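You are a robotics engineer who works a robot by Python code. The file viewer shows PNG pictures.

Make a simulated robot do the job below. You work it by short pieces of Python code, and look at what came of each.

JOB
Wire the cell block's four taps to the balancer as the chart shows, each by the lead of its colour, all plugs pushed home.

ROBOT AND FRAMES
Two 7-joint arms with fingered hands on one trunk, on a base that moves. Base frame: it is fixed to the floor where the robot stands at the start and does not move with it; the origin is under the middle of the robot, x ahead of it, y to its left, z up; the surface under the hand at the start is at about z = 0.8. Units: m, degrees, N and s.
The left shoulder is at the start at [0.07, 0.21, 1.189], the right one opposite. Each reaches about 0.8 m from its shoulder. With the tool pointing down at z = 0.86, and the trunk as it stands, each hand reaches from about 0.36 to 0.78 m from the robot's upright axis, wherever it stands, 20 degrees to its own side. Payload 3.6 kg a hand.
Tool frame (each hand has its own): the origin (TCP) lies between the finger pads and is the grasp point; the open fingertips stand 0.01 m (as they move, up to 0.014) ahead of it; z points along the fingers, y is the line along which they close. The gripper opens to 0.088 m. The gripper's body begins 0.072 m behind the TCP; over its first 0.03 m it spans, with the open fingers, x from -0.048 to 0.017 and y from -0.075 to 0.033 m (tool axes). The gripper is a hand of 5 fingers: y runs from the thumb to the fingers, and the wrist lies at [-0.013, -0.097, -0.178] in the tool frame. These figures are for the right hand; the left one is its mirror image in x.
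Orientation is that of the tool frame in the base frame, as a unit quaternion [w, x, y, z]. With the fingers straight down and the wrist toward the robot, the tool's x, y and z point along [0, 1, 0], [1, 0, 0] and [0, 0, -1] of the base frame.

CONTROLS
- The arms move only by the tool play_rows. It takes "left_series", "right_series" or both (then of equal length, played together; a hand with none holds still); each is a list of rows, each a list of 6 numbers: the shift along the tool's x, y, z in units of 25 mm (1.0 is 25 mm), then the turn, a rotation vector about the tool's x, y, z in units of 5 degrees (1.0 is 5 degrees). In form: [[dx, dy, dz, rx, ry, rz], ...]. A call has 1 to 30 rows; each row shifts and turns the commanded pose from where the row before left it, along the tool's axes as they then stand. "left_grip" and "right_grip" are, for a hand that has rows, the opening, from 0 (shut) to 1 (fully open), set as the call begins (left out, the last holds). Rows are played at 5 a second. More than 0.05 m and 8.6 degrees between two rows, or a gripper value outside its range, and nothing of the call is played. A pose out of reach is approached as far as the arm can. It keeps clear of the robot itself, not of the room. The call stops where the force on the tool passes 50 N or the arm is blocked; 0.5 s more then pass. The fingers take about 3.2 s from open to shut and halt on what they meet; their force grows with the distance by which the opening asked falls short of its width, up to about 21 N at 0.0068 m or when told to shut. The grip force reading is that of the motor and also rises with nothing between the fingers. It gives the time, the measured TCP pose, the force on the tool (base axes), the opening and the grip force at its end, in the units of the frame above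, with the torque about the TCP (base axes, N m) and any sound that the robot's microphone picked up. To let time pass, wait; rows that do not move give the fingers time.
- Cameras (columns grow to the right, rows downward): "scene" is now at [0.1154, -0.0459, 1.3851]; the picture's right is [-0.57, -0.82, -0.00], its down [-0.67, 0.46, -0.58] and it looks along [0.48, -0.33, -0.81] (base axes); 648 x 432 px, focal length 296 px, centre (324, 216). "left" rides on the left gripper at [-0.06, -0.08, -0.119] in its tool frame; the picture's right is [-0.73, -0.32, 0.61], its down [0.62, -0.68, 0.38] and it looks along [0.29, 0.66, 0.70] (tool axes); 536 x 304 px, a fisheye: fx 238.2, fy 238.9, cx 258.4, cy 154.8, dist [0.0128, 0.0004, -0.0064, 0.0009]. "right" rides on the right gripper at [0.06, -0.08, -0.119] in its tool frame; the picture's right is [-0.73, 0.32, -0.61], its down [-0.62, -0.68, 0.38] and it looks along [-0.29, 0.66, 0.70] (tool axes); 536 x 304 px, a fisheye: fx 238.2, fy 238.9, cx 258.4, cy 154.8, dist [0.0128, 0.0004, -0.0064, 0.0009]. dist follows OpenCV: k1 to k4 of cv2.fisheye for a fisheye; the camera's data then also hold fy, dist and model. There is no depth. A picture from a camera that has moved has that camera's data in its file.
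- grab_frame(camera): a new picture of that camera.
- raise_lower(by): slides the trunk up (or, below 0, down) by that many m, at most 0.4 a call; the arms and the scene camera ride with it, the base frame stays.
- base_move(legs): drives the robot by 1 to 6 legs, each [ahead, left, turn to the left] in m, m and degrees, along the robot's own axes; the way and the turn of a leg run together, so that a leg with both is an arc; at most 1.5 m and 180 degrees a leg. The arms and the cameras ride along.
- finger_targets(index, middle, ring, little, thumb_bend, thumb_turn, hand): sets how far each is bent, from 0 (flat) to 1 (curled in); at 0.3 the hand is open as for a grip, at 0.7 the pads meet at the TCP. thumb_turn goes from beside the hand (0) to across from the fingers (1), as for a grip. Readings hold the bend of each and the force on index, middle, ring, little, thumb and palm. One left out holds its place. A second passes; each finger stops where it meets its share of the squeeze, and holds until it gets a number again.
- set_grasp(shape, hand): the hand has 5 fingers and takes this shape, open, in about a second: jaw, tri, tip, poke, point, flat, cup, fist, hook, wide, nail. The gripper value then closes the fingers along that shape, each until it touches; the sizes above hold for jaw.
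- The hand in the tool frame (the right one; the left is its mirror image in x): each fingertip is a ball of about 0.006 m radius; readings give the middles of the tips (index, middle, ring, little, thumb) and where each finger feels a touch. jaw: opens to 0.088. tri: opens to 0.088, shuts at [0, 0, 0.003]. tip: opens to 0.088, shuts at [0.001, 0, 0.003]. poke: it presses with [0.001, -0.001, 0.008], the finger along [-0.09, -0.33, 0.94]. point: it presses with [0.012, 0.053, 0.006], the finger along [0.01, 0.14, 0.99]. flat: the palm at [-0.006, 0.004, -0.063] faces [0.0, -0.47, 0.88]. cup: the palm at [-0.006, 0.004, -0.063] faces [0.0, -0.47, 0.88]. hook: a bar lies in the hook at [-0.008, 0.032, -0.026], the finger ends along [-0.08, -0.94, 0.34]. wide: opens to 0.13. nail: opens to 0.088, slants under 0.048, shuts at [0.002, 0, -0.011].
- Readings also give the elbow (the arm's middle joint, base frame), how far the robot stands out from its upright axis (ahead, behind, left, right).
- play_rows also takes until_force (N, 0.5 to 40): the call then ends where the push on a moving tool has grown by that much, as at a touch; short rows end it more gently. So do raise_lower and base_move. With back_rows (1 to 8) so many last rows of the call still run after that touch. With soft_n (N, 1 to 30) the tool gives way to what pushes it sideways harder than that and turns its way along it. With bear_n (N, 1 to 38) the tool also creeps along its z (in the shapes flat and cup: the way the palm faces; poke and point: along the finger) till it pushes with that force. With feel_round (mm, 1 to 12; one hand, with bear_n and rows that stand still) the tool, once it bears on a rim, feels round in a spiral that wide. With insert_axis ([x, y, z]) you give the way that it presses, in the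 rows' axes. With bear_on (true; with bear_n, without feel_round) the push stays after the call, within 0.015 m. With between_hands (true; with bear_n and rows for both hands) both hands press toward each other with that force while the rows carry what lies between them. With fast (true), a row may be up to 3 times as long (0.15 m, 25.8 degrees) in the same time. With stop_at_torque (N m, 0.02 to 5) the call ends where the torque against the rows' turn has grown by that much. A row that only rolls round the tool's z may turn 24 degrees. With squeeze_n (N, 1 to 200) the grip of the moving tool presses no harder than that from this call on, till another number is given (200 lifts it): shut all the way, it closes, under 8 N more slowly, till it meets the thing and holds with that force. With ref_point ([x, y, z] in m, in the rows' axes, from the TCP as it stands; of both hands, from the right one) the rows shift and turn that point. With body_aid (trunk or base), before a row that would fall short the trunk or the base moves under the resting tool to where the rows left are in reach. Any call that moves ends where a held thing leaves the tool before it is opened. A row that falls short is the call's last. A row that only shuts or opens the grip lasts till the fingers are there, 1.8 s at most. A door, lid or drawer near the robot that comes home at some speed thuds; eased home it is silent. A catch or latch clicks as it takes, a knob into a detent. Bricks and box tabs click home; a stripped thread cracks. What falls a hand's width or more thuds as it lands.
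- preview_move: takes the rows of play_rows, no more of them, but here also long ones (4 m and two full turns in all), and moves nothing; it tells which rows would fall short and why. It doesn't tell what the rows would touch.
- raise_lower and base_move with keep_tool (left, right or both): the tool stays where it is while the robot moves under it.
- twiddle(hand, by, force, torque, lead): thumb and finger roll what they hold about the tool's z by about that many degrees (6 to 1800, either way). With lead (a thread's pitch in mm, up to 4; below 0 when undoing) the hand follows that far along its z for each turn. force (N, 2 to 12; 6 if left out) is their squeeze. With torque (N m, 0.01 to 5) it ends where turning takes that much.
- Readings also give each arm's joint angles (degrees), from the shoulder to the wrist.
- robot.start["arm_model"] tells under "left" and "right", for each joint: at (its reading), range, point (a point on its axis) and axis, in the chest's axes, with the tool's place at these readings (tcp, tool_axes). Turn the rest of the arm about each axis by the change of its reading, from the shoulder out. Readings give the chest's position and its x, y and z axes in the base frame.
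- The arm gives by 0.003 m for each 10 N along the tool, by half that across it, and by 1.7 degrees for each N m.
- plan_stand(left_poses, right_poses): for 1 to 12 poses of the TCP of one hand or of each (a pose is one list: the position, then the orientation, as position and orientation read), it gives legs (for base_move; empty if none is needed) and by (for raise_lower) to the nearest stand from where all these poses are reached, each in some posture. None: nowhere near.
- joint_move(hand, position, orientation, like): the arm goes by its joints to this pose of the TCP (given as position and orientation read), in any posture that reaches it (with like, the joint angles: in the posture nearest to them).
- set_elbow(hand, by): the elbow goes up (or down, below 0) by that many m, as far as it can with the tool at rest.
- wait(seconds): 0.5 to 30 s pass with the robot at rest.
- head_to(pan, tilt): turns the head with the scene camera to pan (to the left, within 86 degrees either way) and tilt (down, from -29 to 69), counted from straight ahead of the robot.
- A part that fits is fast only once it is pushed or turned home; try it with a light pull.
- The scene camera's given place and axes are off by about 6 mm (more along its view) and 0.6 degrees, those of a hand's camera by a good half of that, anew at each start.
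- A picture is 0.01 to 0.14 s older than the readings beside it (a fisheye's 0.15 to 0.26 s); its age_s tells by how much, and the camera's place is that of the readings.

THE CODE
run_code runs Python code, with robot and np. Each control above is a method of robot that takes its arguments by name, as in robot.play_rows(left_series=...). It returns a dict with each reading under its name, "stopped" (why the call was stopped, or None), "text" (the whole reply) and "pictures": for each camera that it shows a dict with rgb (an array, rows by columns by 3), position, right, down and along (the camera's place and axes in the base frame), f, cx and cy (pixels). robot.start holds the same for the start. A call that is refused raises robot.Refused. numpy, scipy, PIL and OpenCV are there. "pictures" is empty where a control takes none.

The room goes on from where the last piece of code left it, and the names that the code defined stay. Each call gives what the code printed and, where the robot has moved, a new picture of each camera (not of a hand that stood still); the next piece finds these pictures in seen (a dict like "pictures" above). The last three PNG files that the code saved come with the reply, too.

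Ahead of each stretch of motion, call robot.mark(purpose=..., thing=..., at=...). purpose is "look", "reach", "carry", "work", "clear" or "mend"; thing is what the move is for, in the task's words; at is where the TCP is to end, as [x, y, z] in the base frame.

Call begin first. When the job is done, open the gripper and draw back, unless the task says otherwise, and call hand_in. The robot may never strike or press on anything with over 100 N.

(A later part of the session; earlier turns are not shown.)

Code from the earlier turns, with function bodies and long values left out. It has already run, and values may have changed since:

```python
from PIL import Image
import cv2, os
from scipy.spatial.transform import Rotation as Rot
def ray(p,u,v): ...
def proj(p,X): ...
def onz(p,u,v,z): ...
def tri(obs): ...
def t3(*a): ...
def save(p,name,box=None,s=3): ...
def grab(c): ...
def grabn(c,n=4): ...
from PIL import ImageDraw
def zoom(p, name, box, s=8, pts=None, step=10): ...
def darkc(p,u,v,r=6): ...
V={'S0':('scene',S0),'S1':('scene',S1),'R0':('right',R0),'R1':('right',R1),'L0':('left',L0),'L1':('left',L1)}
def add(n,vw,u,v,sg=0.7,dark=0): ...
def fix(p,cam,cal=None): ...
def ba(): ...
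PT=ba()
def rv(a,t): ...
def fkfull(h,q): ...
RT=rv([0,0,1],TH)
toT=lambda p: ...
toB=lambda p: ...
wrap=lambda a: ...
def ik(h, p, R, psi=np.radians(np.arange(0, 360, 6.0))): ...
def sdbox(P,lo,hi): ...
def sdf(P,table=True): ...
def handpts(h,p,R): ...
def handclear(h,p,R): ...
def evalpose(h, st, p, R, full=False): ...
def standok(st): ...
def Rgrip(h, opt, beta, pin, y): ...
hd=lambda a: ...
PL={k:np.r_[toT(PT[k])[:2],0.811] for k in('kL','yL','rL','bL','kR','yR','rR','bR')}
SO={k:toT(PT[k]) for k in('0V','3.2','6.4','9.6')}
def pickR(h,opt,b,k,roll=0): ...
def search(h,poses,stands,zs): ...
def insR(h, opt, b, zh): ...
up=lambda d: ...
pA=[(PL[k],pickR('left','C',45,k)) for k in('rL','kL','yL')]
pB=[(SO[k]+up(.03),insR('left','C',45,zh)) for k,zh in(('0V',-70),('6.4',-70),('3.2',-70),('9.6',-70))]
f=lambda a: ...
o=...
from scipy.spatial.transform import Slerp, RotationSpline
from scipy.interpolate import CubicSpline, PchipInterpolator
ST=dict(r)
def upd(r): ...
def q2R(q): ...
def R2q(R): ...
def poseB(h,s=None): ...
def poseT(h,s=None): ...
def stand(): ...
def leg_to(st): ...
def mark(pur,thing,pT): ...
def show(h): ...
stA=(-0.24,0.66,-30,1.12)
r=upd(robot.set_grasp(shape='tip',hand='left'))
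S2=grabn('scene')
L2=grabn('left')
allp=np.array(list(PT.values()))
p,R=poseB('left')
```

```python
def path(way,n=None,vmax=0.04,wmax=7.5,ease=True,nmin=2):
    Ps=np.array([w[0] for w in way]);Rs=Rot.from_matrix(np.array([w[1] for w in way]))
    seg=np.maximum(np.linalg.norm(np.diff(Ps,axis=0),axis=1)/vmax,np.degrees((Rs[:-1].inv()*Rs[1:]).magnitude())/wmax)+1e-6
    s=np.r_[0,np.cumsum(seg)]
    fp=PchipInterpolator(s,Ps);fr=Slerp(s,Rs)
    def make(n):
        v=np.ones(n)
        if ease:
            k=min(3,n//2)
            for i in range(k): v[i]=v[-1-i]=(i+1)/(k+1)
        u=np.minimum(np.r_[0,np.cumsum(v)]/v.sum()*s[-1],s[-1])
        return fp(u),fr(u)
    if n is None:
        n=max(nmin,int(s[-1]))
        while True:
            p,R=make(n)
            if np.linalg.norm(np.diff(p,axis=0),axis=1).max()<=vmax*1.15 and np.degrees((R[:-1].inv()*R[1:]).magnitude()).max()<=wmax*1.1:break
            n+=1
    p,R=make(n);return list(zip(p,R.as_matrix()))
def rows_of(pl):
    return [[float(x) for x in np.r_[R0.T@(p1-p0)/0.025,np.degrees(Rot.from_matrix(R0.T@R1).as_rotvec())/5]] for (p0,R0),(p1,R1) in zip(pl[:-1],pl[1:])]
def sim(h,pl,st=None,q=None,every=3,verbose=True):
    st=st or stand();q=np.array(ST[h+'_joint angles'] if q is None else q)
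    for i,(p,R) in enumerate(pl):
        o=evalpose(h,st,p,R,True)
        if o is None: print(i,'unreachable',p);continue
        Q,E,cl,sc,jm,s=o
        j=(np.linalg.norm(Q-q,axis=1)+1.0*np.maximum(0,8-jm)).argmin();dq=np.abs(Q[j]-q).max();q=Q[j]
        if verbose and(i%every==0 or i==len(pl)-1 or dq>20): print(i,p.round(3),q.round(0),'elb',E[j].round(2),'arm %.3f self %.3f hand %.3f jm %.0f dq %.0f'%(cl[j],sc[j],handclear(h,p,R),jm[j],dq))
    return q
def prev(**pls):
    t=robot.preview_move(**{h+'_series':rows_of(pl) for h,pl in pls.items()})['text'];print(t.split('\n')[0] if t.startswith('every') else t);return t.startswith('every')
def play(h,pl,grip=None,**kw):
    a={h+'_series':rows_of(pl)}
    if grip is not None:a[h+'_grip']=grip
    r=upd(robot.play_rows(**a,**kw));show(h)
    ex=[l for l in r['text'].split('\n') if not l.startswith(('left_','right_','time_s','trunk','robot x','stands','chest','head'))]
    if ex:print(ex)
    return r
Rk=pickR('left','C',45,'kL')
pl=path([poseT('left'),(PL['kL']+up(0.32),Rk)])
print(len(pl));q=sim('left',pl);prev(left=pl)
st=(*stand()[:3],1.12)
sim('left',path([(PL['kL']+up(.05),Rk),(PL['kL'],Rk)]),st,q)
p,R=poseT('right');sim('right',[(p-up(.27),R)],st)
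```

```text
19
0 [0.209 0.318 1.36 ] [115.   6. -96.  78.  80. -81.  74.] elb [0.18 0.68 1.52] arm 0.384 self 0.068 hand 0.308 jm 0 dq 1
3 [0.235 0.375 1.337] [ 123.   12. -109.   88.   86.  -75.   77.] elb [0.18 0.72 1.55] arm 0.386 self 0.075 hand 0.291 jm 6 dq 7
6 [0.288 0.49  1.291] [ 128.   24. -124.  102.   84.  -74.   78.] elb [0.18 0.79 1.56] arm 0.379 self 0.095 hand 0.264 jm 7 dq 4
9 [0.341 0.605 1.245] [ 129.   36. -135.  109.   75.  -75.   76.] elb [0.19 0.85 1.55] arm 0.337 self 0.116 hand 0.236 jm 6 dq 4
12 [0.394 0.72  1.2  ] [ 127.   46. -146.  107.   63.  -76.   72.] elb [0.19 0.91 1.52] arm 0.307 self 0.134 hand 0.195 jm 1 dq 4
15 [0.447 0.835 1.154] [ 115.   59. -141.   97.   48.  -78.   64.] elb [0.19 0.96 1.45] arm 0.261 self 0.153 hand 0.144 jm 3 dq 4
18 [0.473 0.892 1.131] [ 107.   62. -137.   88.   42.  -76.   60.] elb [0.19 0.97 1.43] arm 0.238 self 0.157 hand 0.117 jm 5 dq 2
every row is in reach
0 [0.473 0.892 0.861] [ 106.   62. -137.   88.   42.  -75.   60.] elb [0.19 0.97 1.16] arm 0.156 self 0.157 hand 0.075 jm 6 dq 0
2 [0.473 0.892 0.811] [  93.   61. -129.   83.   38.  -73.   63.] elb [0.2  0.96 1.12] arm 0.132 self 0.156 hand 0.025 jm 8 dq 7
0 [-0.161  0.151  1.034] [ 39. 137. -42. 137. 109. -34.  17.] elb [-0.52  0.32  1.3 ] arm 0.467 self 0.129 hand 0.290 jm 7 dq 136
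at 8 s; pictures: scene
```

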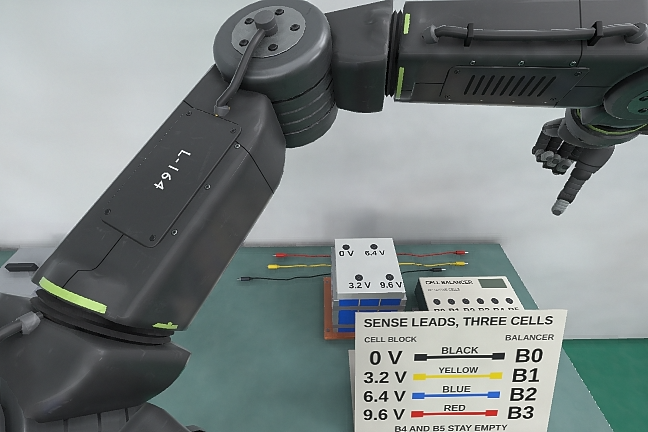

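```python
mark('reach','black lead, left plug',PL['kL'])
play('left',pl,grip=0.4)
L3=grabn('left',3)
r=upd(robot.raise_lower(by=-0.27));show('left');show('right');print(stand(),ST['left_fingertips'])
L4=grabn('left');S4=grabn('scene')
zoom(L4,'a.png',(150,150,330,304),7,proj(fix(L4,'left'),np.vstack([allp,poseB('left')[0]+np.array(ST['left_fingertips'])@poseB('left')[1].T])))
zoom(L3,'b.png',(0,0,536,304),3,proj(fix(L3,'left'),allp),step=50)
zoom(S4,'c.png',(150,100,450,300),5,proj(fix(S4,'scene'),allp))
```

```text
left T [0.4718 0.8929 1.1328] F [-0.1, 0.4, -0.8] M [-0.04, 0.03, -0.02] open 0.0357 gf 0.1 ff [0.1, 0.1, 0.0, 0.0, 0.0, 0.1] q [107.4, 62.6, -137.7, 89.1, 41.6, -75.8, 59.9] elb [0.195 0.955 1.416] stopped None t 12.7
["left joints allow a turn about the tool's z of: [100.0, -10.0]"]
left T [0.4722 0.8929 0.8635] F [1.0, 0.6, -0.7] M [0.01, 0.03, 0.02] open 0.0357 gf 0.0 ff [0.0, 0.1, 0.0, 0.0, 0.1, 0.0] q [107.8, 62.4, -138.0, 89.0, 41.9, -75.7, 59.8] elb [0.194 0.953 1.149] stopped None t 16.6
right T [-0.1599  0.1527  1.035 ] F [0.3, 0.4, 0.0] M [0.02, -0.02, -0.01] open 0.0877 gf 0.0 ff [0.0, 0.0, 0.0, 0.0, 0.0, 0.1] q [-65.9, 68.1, 94.3, 136.7, 87.8, -81.1, 25.2] elb [-0.509  0.234  1.086] stopped None t 16.6
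(np.float64(-0.2423161381447773), np.float64(0.6627961520668336), np.float64(-30.644504258767086), np.float64(1.1177)) [[-0.0003, 0.0236, 0.0028], [0.0081, -0.0037, -0.0402], [0.0209, -0.0058, -0.0459], [0.0303, -0.007, -0.052], [0.0004, -0.0241, 0.002]]
at 17 s; pictures: scene, right, left, a.png, b.png, c.png
```

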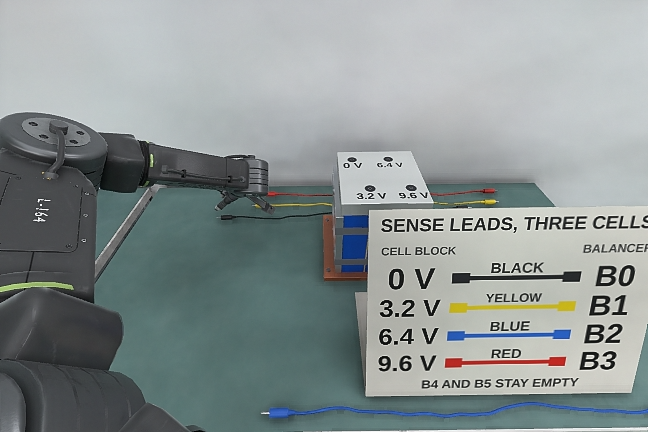

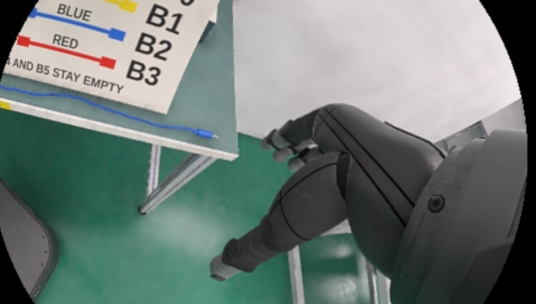

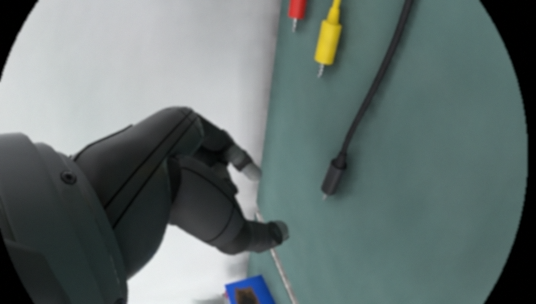

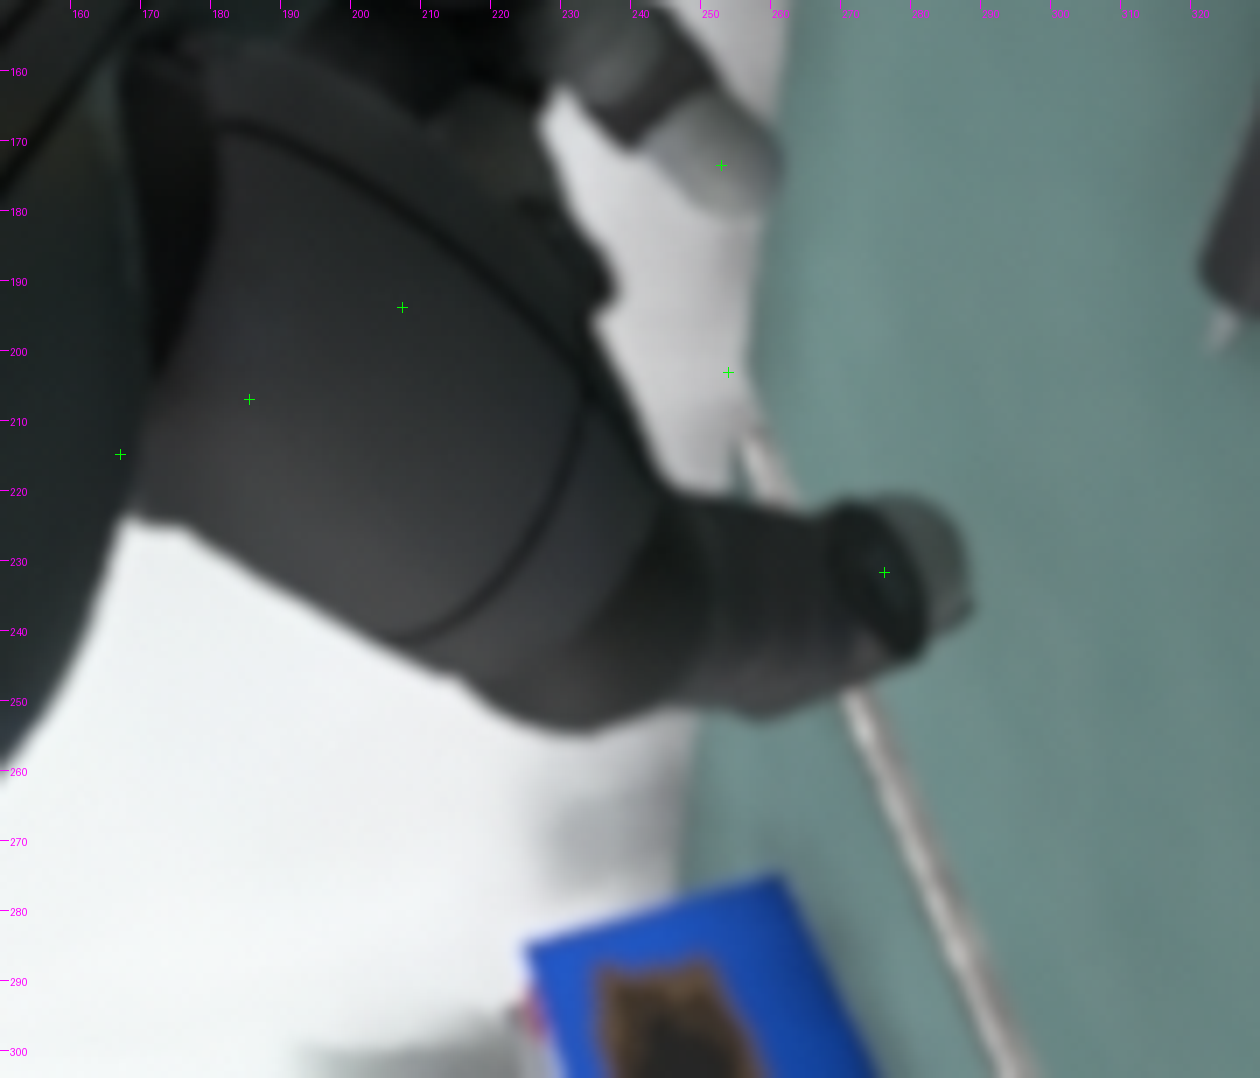

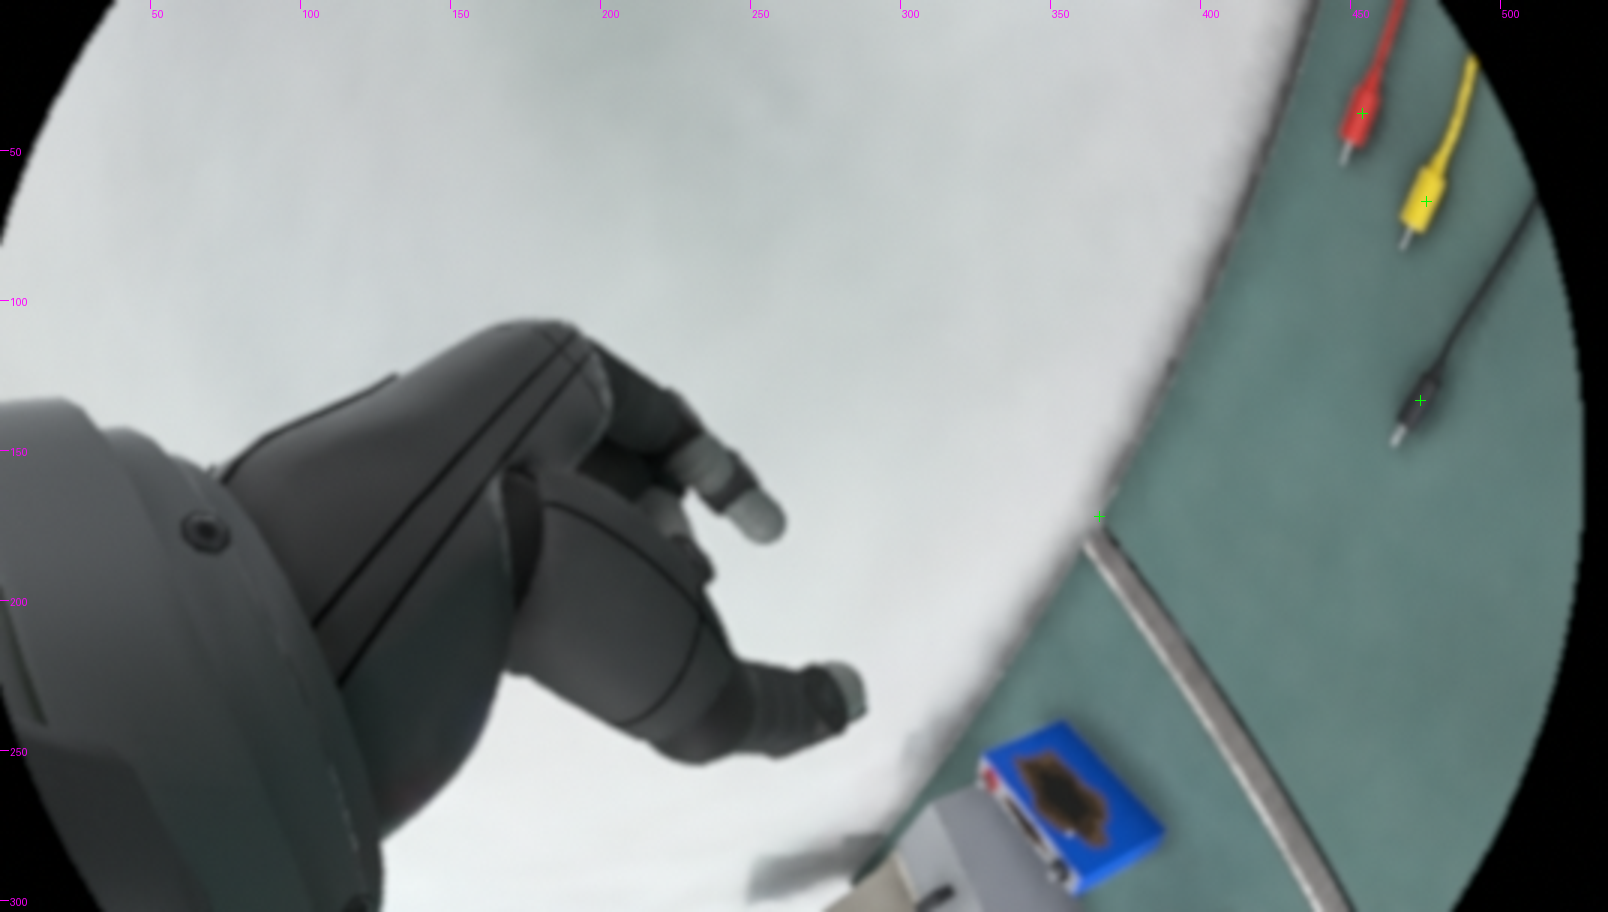

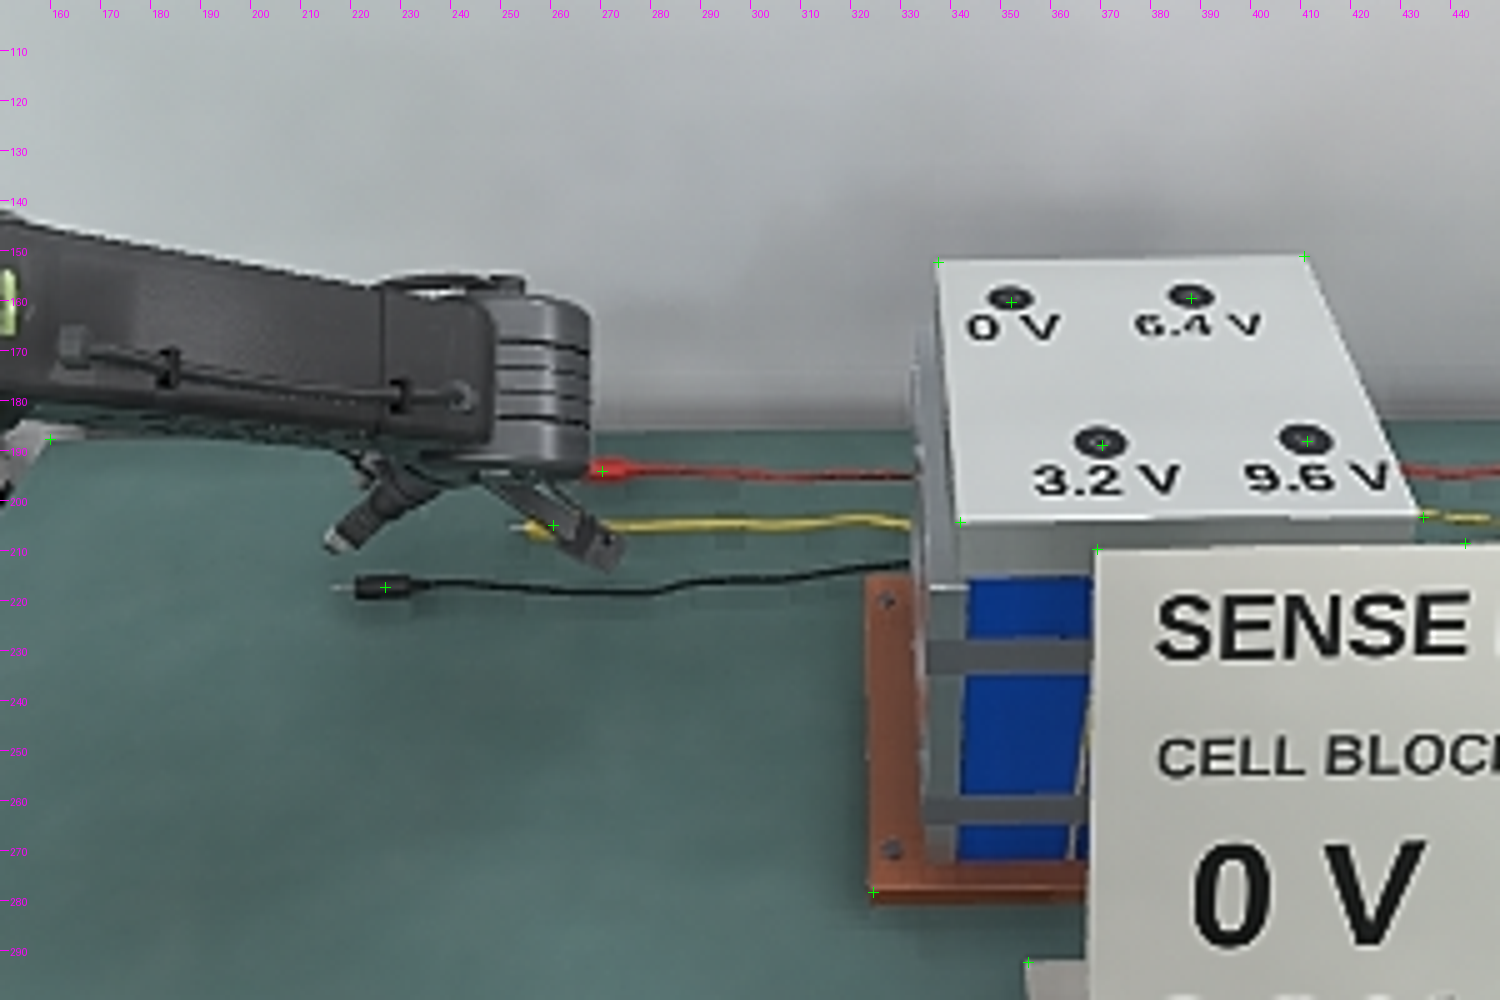

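```python
def side(ims,name):
    H=max(i.height for i in ims);o=Image.new('RGB',(sum(i.width for i in ims),H));x=0
    for i in ims:o.paste(i,(x,0));x+=i.width
    o.save(name)
R4=grabn('right')
side([zoom(L4,None,(280,0,355,90),10),zoom(L4,None,(300,125,370,215),10)],'a.png')
side([zoom(S4,None,(252,395,305,430),16),zoom(R4,None,(180,115,230,150),16)],'b.png')
```

```text
at 17 s; pictures: a.png, b.png
```

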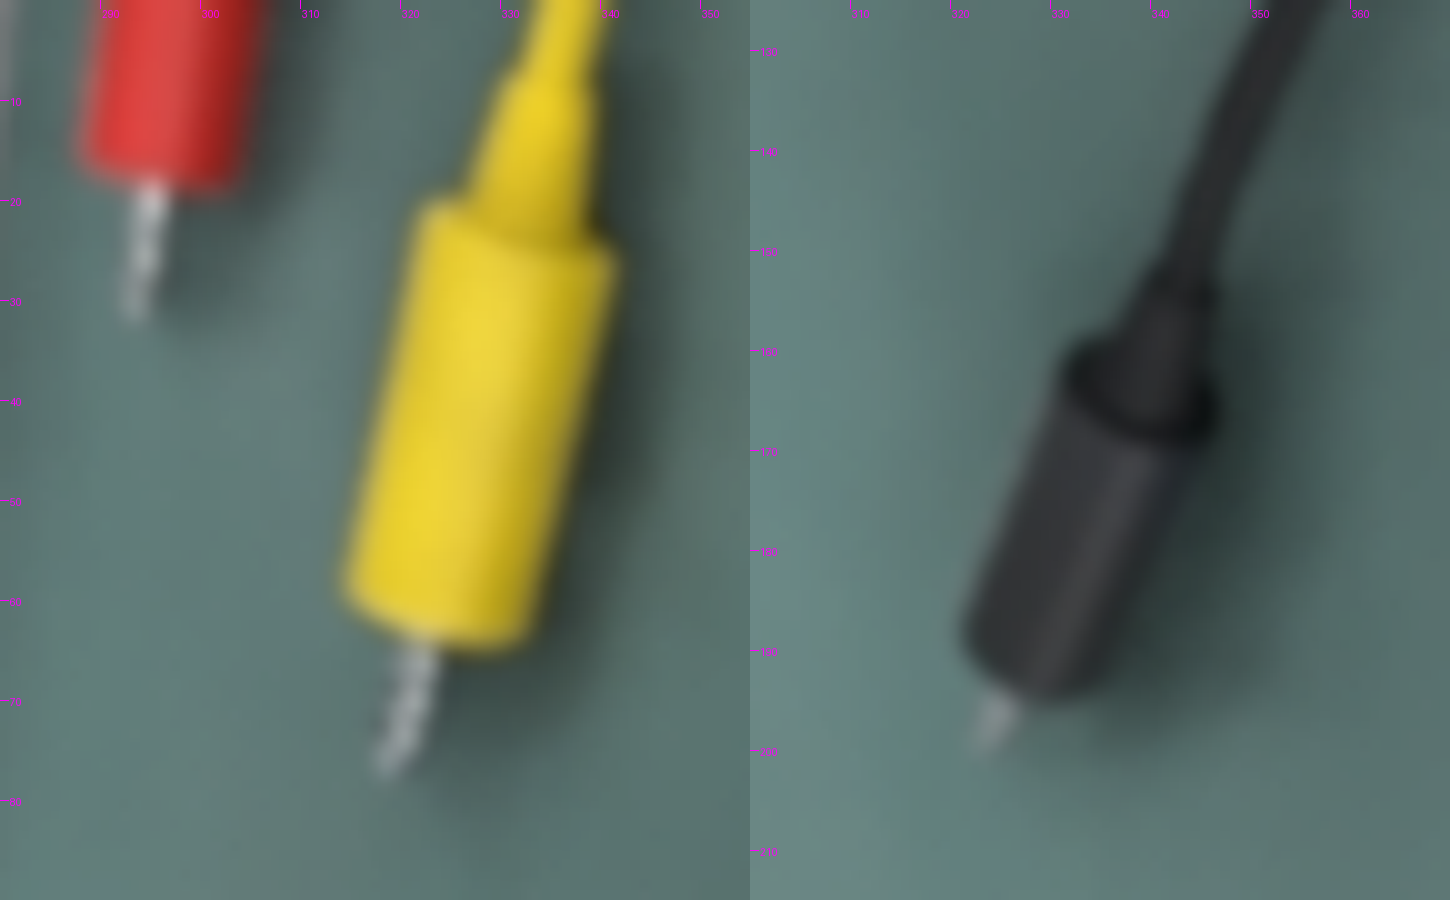

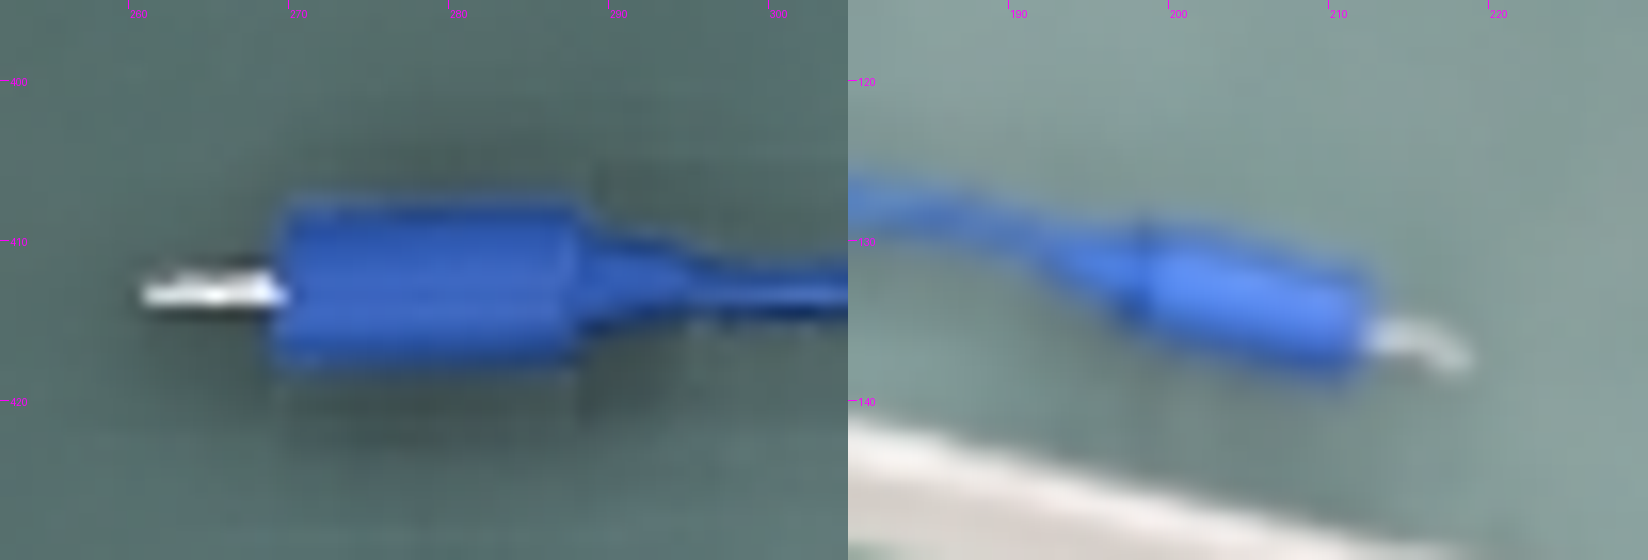

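```python
V.update(S2=('scene',S2),S4=('scene',S4),L2=('left',L2),L3=('left',L3),L4=('left',L4),R4=('right',R4))
for i in(3,4,5): PT[f'B{i}']=toB(SO[f'B{i}'])
for vw,ns,rr in(('S2',['0V','3.2','6.4','9.6'],6),('S2',[f'B{i}' for i in range(6)],5),('L2',[f'B{i}' for i in range(6)],5),('S1',['B3','B4','B5'],4)):
    for n in ns: add(n,vw,*proj(fix(V[vw][1],V[vw][0]),PT[n]),dark=rr)
for n,(u,v) in {'0V':(1011,298),'6.4':(1190,296),'3.2':(1100,441),'9.6':(1305,439),'kL':(384,587)}.items(): add(n,'S4',150+u/5,100+v/5,0.35)
add('bL','S4',252+429/16,395+285/16,.4);add('bR','R4',180+(1256-848)/16,115+303/16,.4)
add('yL','L4',280+48.1,42.4,.5);add('kL','L4',300+(1088-750)/10,125+51.8,.5)
for n,(u,v) in dict(kL=(1418,402),yL=(1423,200),rL=(1360,117)).items(): add(n,'L3',u/3,v/3,.5)
for n,(u,v) in dict(kL=(77,269),yL=(213,208),rL=(251,152),kR=(1037,224),yR=(1151,192),rR=(1152,137)).items(): add(n,'S2',230+u/5,225+v/5,.5)
PT=ba()
for k,v in PT.items(): print(k,toT(v),end=' | ')
def camT(p,c):
    q=fix(p,c);q['position']=toT(q['position'])
    for k in('right','down','along'):q[k]=RT.T@q[k]
    return q
PR,PH,PIN=0.008,0.016,0.0145
def plugrings(c,a):
    a=np.array(a,float)/np.linalg.norm(a);e1=np.cross(a,[.3,.5,.8]);e1/=np.linalg.norm(e1);e2=np.cross(a,e1);t=np.linspace(0,2*np.pi,41)[:,None]
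    ring=lambda s,r:np.array(c)+s*a+r*(np.cos(t)*e1+np.sin(t)*e2)
    return [(ring(-PH,PR),ring(PH,PR)),(ring(PH,.002),ring(PH+PIN,.002)),(ring(-PH,.0048),ring(-PH-.012,.0033))]
def overlay(q,box,s,plugs=(),pts=None,circles=(),gain=1.0):
    qq=dict(q);qq['rgb']=np.clip(q['rgb']*gain,0,255).astype(np.uint8)
    im=zoom(qq,None,box,s,None if pts is None else proj(q,pts));d=ImageDraw.Draw(im)
    for c,a in plugs:
        for r0,r1 in plugrings(c,a):
            uv=((proj(q,np.vstack([r0,r1]))-box[:2])*s).astype(np.float32);hl=cv2.convexHull(uv)[:,0]
            d.line([tuple(x) for x in np.vstack([hl,hl[:1]])],fill=(0,255,255))
    for c,rr in circles:
        t=np.linspace(0,2*np.pi,41);uv=(proj(q,c+rr*np.stack([np.cos(t),np.sin(t),0*t],1))-box[:2])*s
        d.line([tuple(x) for x in uv],fill=(255,128,0))
    return im
def around(q,X,w,s,**k):
    u,v=proj(q,X);return overlay(q,(int(u)-w,int(v)-w,int(u)+w,int(v)+w),s,**k)
l4=camT(L4,'left');s4=camT(S4,'scene')
side([around(l4,toT(PT['kL']),36,8,plugs=[(toT(PT['kL']),[0,1,0])]),around(l4,toT(PT['yL']),42,7,plugs=[(toT(PT['yL']),[0,1,0])]),around(s4,toT(PT['bL']),24,12,plugs=[(toT(PT['bL']),[0,1,0])])],'a.png')
```

```text
rms 0.6732888311213382 {'scene': array([-0.0007,  0.001 ,  0.0013,  0.0023, -0.0076,  0.0066]), 'left': array([-0.0014,  0.0036, -0.0024,  0.0019,  0.0031,  0.0018]), 'right': array([-0.0016,  0.0015, -0.0007, -0.0027,  0.0032, -0.0086])}
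0V [0.4239 0.5755 1.0051] | 3.2 [0.323  0.5506 1.0058] | 6.4 [0.4232 0.5004 1.0059] | 9.6 [0.323  0.4756 1.0059] | B0 [0.3325 0.3267 0.8788] | B1 [0.3322 0.287  0.879 ] | B2 [0.3326 0.2471 0.8786] | B3 [0.3323 0.2075 0.8791] | B4 [0.3324 0.1673 0.8785] | B5 [0.3327 0.1271 0.8778] | bL [0.0244 0.7092 0.8087] | bR [0.0223 0.0795 0.8096] | baBL [0.4152 0.3549 0.8758] | cbBL [0.456  0.6047 1.0058] | cbBR [0.4563 0.4456 1.006 ] | cbFL [0.2793 0.6054 1.0066] | cbFR [0.278  0.4464 1.0065] | chBL [0.0464 0.5732 0.8072] | chBR [0.0451 0.1551 0.8083] | chTL [0.1972 0.5741 1.0646] | chTR [0.1974 0.1506 1.0632] | chbkL [0.2358 0.574  0.806 ] | kL [0.4725 0.8935 0.8067] | kR [0.4952 0.2611 0.8078] | plFL [0.266  0.6374 0.8144] | rL [0.5697 0.7909 0.8066] | rR [0.565  0.1598 0.8124] | tBL [0.6158 1.1296 0.802 ] | tFR [-0.0014  0.0002  0.8001] | yL [0.5196 0.8102 0.8078] | yR [0.5169 0.1771 0.8119] |
at 17 s; pictures: a.png
```

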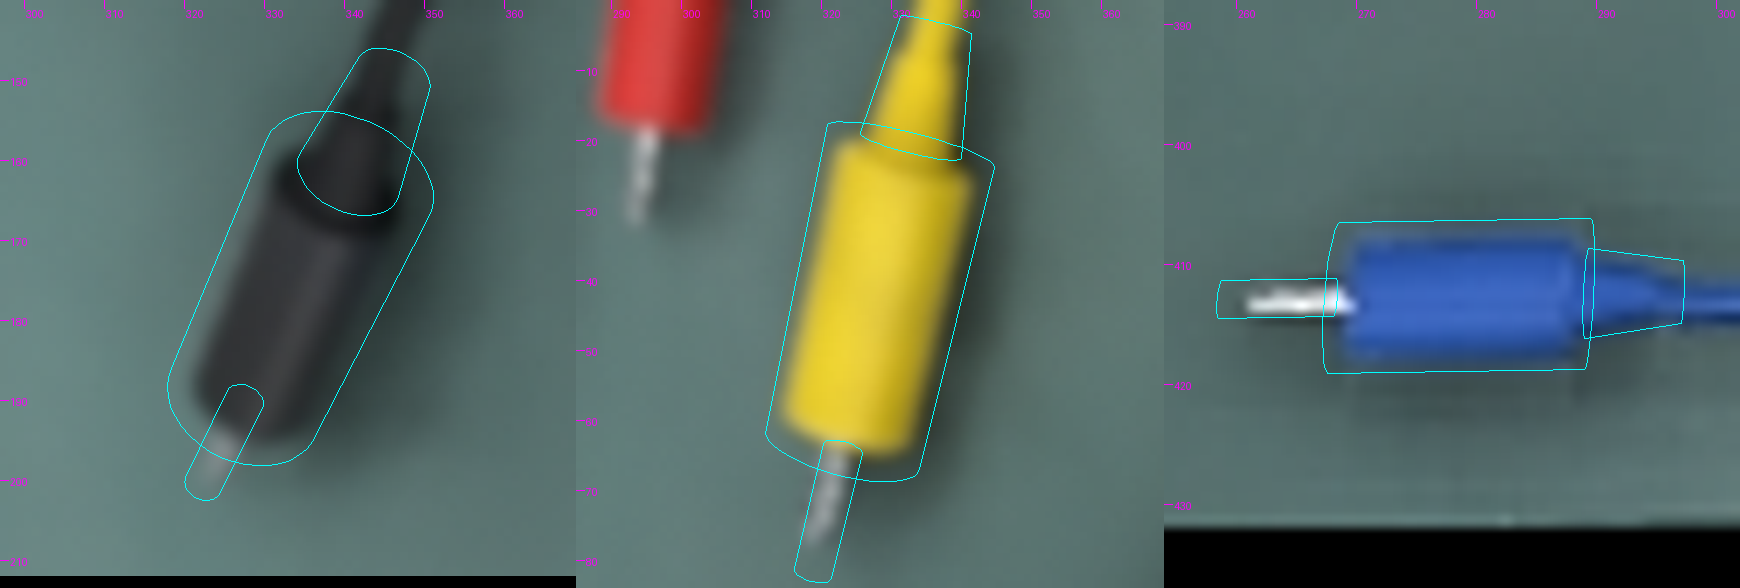

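```python
PR,PH,PIN=0.0062,0.014,0.0125
def plugrings(c,a):
    a=np.array(a,float)/np.linalg.norm(a);e1=np.cross(a,[.3,.5,.8]);e1/=np.linalg.norm(e1);e2=np.cross(a,e1);t=np.linspace(0,2*np.pi,41)[:,None]
    ring=lambda s,r:np.array(c)+s*a+r*(np.cos(t)*e1+np.sin(t)*e2)
    return [(ring(-PH,PR),ring(PH,PR)),(ring(PH,.0016),ring(PH+PIN,.0016)),(ring(-PH,.0038),ring(-PH-.011,.0026))]
def tips(h):
    p,R=poseT(h);return p+np.array(ST[h+'_fingertips'])@R.T
tg=np.array([0.4725,0.8917,0.809])
mark('reach','black lead, left plug',tg)
play('left',path([poseT('left'),(tg+up(.008),Rk)],vmax=.02),grip=0.3)
L5=grabn('left',3);l5=camT(L5,'left');s5=camT(grabn('scene',3),'scene')
print(ST['left_fingertips'],tips('left'))
kw=dict(plugs=[(toT(PT['kL']),[0,1,0])],pts=tips('left')[[0,4]])
side([around(l5,toT(PT['kL']),50,8,gain=1.6,**kw),around(s5,toT(PT['kL'])+[0,-.04,0],40,10,**kw)],'a.png')
```

```text
left T [0.4723 0.8917 0.8168] F [-0.1, 0.5, 0.0] M [0.0, 0.01, 0.02] open 0.0261 gf 0.0 ff [0.1, 0.0, 0.0, 0.0, 0.0, 0.1] q [96.5, 60.4, -132.2, 84.4, 38.8, -73.4, 63.5] elb [0.201 0.943 1.119] stopped None t 18.1
["left joints allow a turn about the tool's z of: [100.0, -20.0]"]
[[0.0002, 0.019, 0.0031], [0.0081, -0.0037, -0.0402], [0.0209, -0.0058, -0.0466], [0.0303, -0.007, -0.052], [0.0, -0.02, 0.0034]] [[0.4913 0.894  0.8147]
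 [0.4686 0.869  0.851 ]
 [0.4665 0.8735 0.8645]
 [0.4653 0.8764 0.875 ]
 [0.4523 0.8941 0.8144]]
at 18 s; pictures: scene, left, a.png
```

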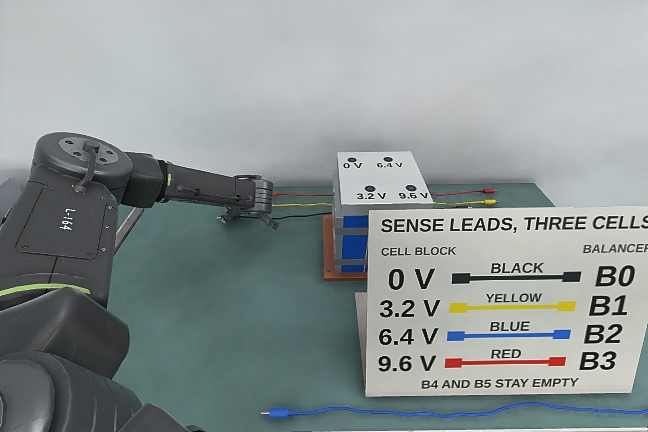

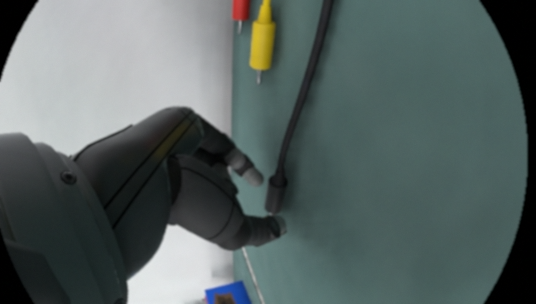

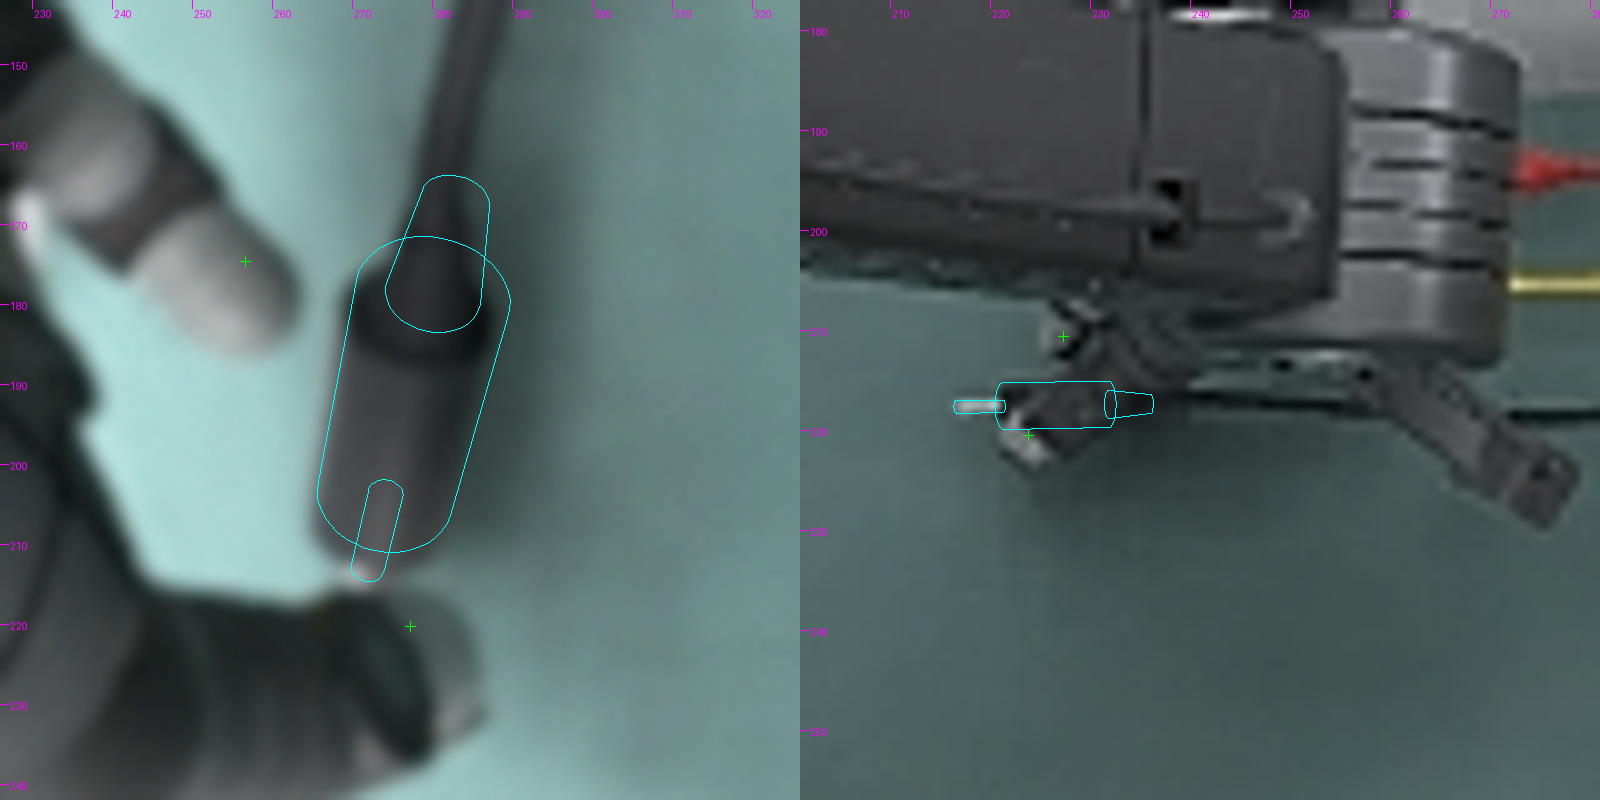

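```python
def line(h,d,n):
    p,R=poseT(h);return [(p+np.array(d)*i/n,R) for i in range(n+1)]
play('left',line('left',up(-.011),6),until_force=2.5)
print(tips('left')[[0,4]])
```

```text
left T [0.4737 0.8913 0.8076] F [0.5, -0.8, 2.2] M [0.0, 0.04, 0.0] open 0.0265 gf 0.1 ff [0.5, 0.0, 0.1, 0.1, 1.6, 0.0] q [95.1, 60.0, -131.9, 83.6, 38.4, -72.8, 64.3] elb [0.202 0.939 1.116] stopped stopped in row 6 (left hand): the force on the tool changed by as much as was asked; the commanded pose now lies on the row's line, as far along as the tool got t 19.9
["left joints allow a turn about the tool's z of: [100.0, -20.0]", "stopped in row 6 (left hand): the force on the tool changed by as much as was asked; the commanded pose now lies on the row's line, as far along as the tool got"]
[[0.4927 0.8936 0.8055]
 [0.4539 0.8941 0.8058]]
at 20 s; pictures: scene, left
```

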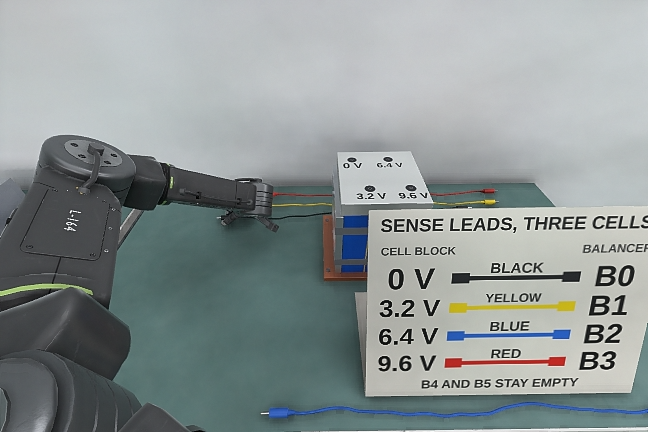

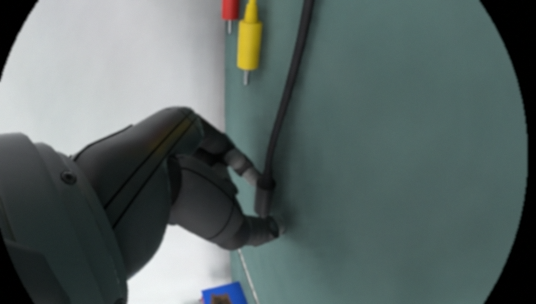

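```python
l6=camT(grabn('left',3),'left')
pl=line('left',up(.0007),1);pl+= [pl[-1]]*6
play('left',pl,grip=0.0)
print(ST['left_fingertips'],tips('left')[[0,4]]);print(ST['text'])
l7=camT(grabn('left',3),'left');s7=camT(grabn('scene',3),'scene')
kw=dict(plugs=[(toT(PT['kL']),[0,1,0])],pts=tips('left')[[0,4]])
side([around(l6,toT(PT['kL']),40,8,gain=1.8),around(l7,toT(PT['kL']),40,8,gain=1.8,**kw),around(s7,toT(PT['kL']),20,16,**kw)],'a.png')
```

```text
left T [0.4723 0.8917 0.8105] F [-0.5, 0.2, 0.9] M [-0.01, -0.03, 0.02] open 0.004 gf 21.0 ff [23.3, 0.0, 0.0, 0.0, 21.2, 0.0] q [95.3, 60.2, -131.9, 83.7, 38.3, -72.8, 64.2] elb [0.203 0.943 1.116] stopped None t 22.4
["left joints allow a turn about the tool's z of: [100.0, -20.0]"]
[[-0.0013, 0.0085, 0.0039], [0.0073, -0.0017, -0.0486], [0.021, -0.0051, -0.054], [0.031, -0.0063, -0.0586], [0.0005, -0.0105, 0.0017]] [[0.4808 0.8935 0.8068]
 [0.4618 0.8932 0.8096]]
time_s: 22.4
left_position: [0.7657, 0.0149, 0.8105]
left_orientation: [-0.247, 0.705, 0.597, 0.292]
left_contact_force: [-0.5, 0.2, 0.9]
left_mean force: [0.74, 0.14, 2.58]
left_moment: [-0.01, -0.03, 0.02]
left_opening: 0.004
left_grip_force: 21.0
left_shape: tip
left_bend: [0.66, 1.0, 1.0, 1.0, 0.66, 1.0]
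left_finger forces: [23.3, 0.0, 0.0, 0.0, 21.2, 0.0]
left_fingertips: [[-0.0013, 0.0085, 0.0039], [0.0073, -0.0017, -0.0486], [0.021, -0.0051, -0.054], [0.031, -0.0063, -0.0586], [0.0005, -0.0105, 0.0017]]
left_touch: [[-0.0007, 0.0067, 0.0043], -, -, -, [-0.0002, -0.0062, 0.0027]]
left_joint angles: [95.3, 60.2, -131.9, 83.7, 38.3, -72.8, 64.2]
left_elbow: [0.5083, 0.11, 1.116]
right_position: [0.0212, -0.6112, 1.0339]
right_orientation: [-0.001, 0.906, 0.422, 0.001]
right_contact_force: [0.4, 0.8, -0.6]
right_mean force: [-0.03, -0.11, -0.01]
right_moment: [0.02, 0.0, 0.01]
right_opening: 0.0877
right_grip_force: 0.1
right_shape: jaw
right_bend: [0.3, 0.3, 0.3, 0.3, 0.3, 0.97]
right_finger forces: [0.0, 0.0, 0.1, 0.1, 0.1, 0.1]
right_fingertips: [[0.0048, 0.0488, 0.0018], [-0.0086, 0.0503, 0.0038], [-0.0231, 0.0492, -0.0005], [-0.0359, 0.0478, -0.0166], [-0.0001, -0.05, 0.0004]]
right_joint angles: [-66.0, 68.1, 94.2, 136.8, 87.7, -81.0, 25.2]
right_elbow: [-0.3108, -0.4717, 1.0857]
left joints allow a turn about the tool's z of: [100.0, -20.0]
trunk travel left (down, up): [-0.655, 0.285]
robot x, y, heading: [0.0224, -0.0918, -40.3]
stands out: [0.559, 0.267, 0.578, 0.569]
chest position: [0.0226, -0.0931, 1.1181]
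chest axes: [[0.7644, -0.6447, -0.0014], [0.6447, 0.7644, 0.0004], [0.0008, -0.0012, 1.0]]
head pan, tilt: [29.9, 42.0]
at 22 s; pictures: scene, left, a.png
```

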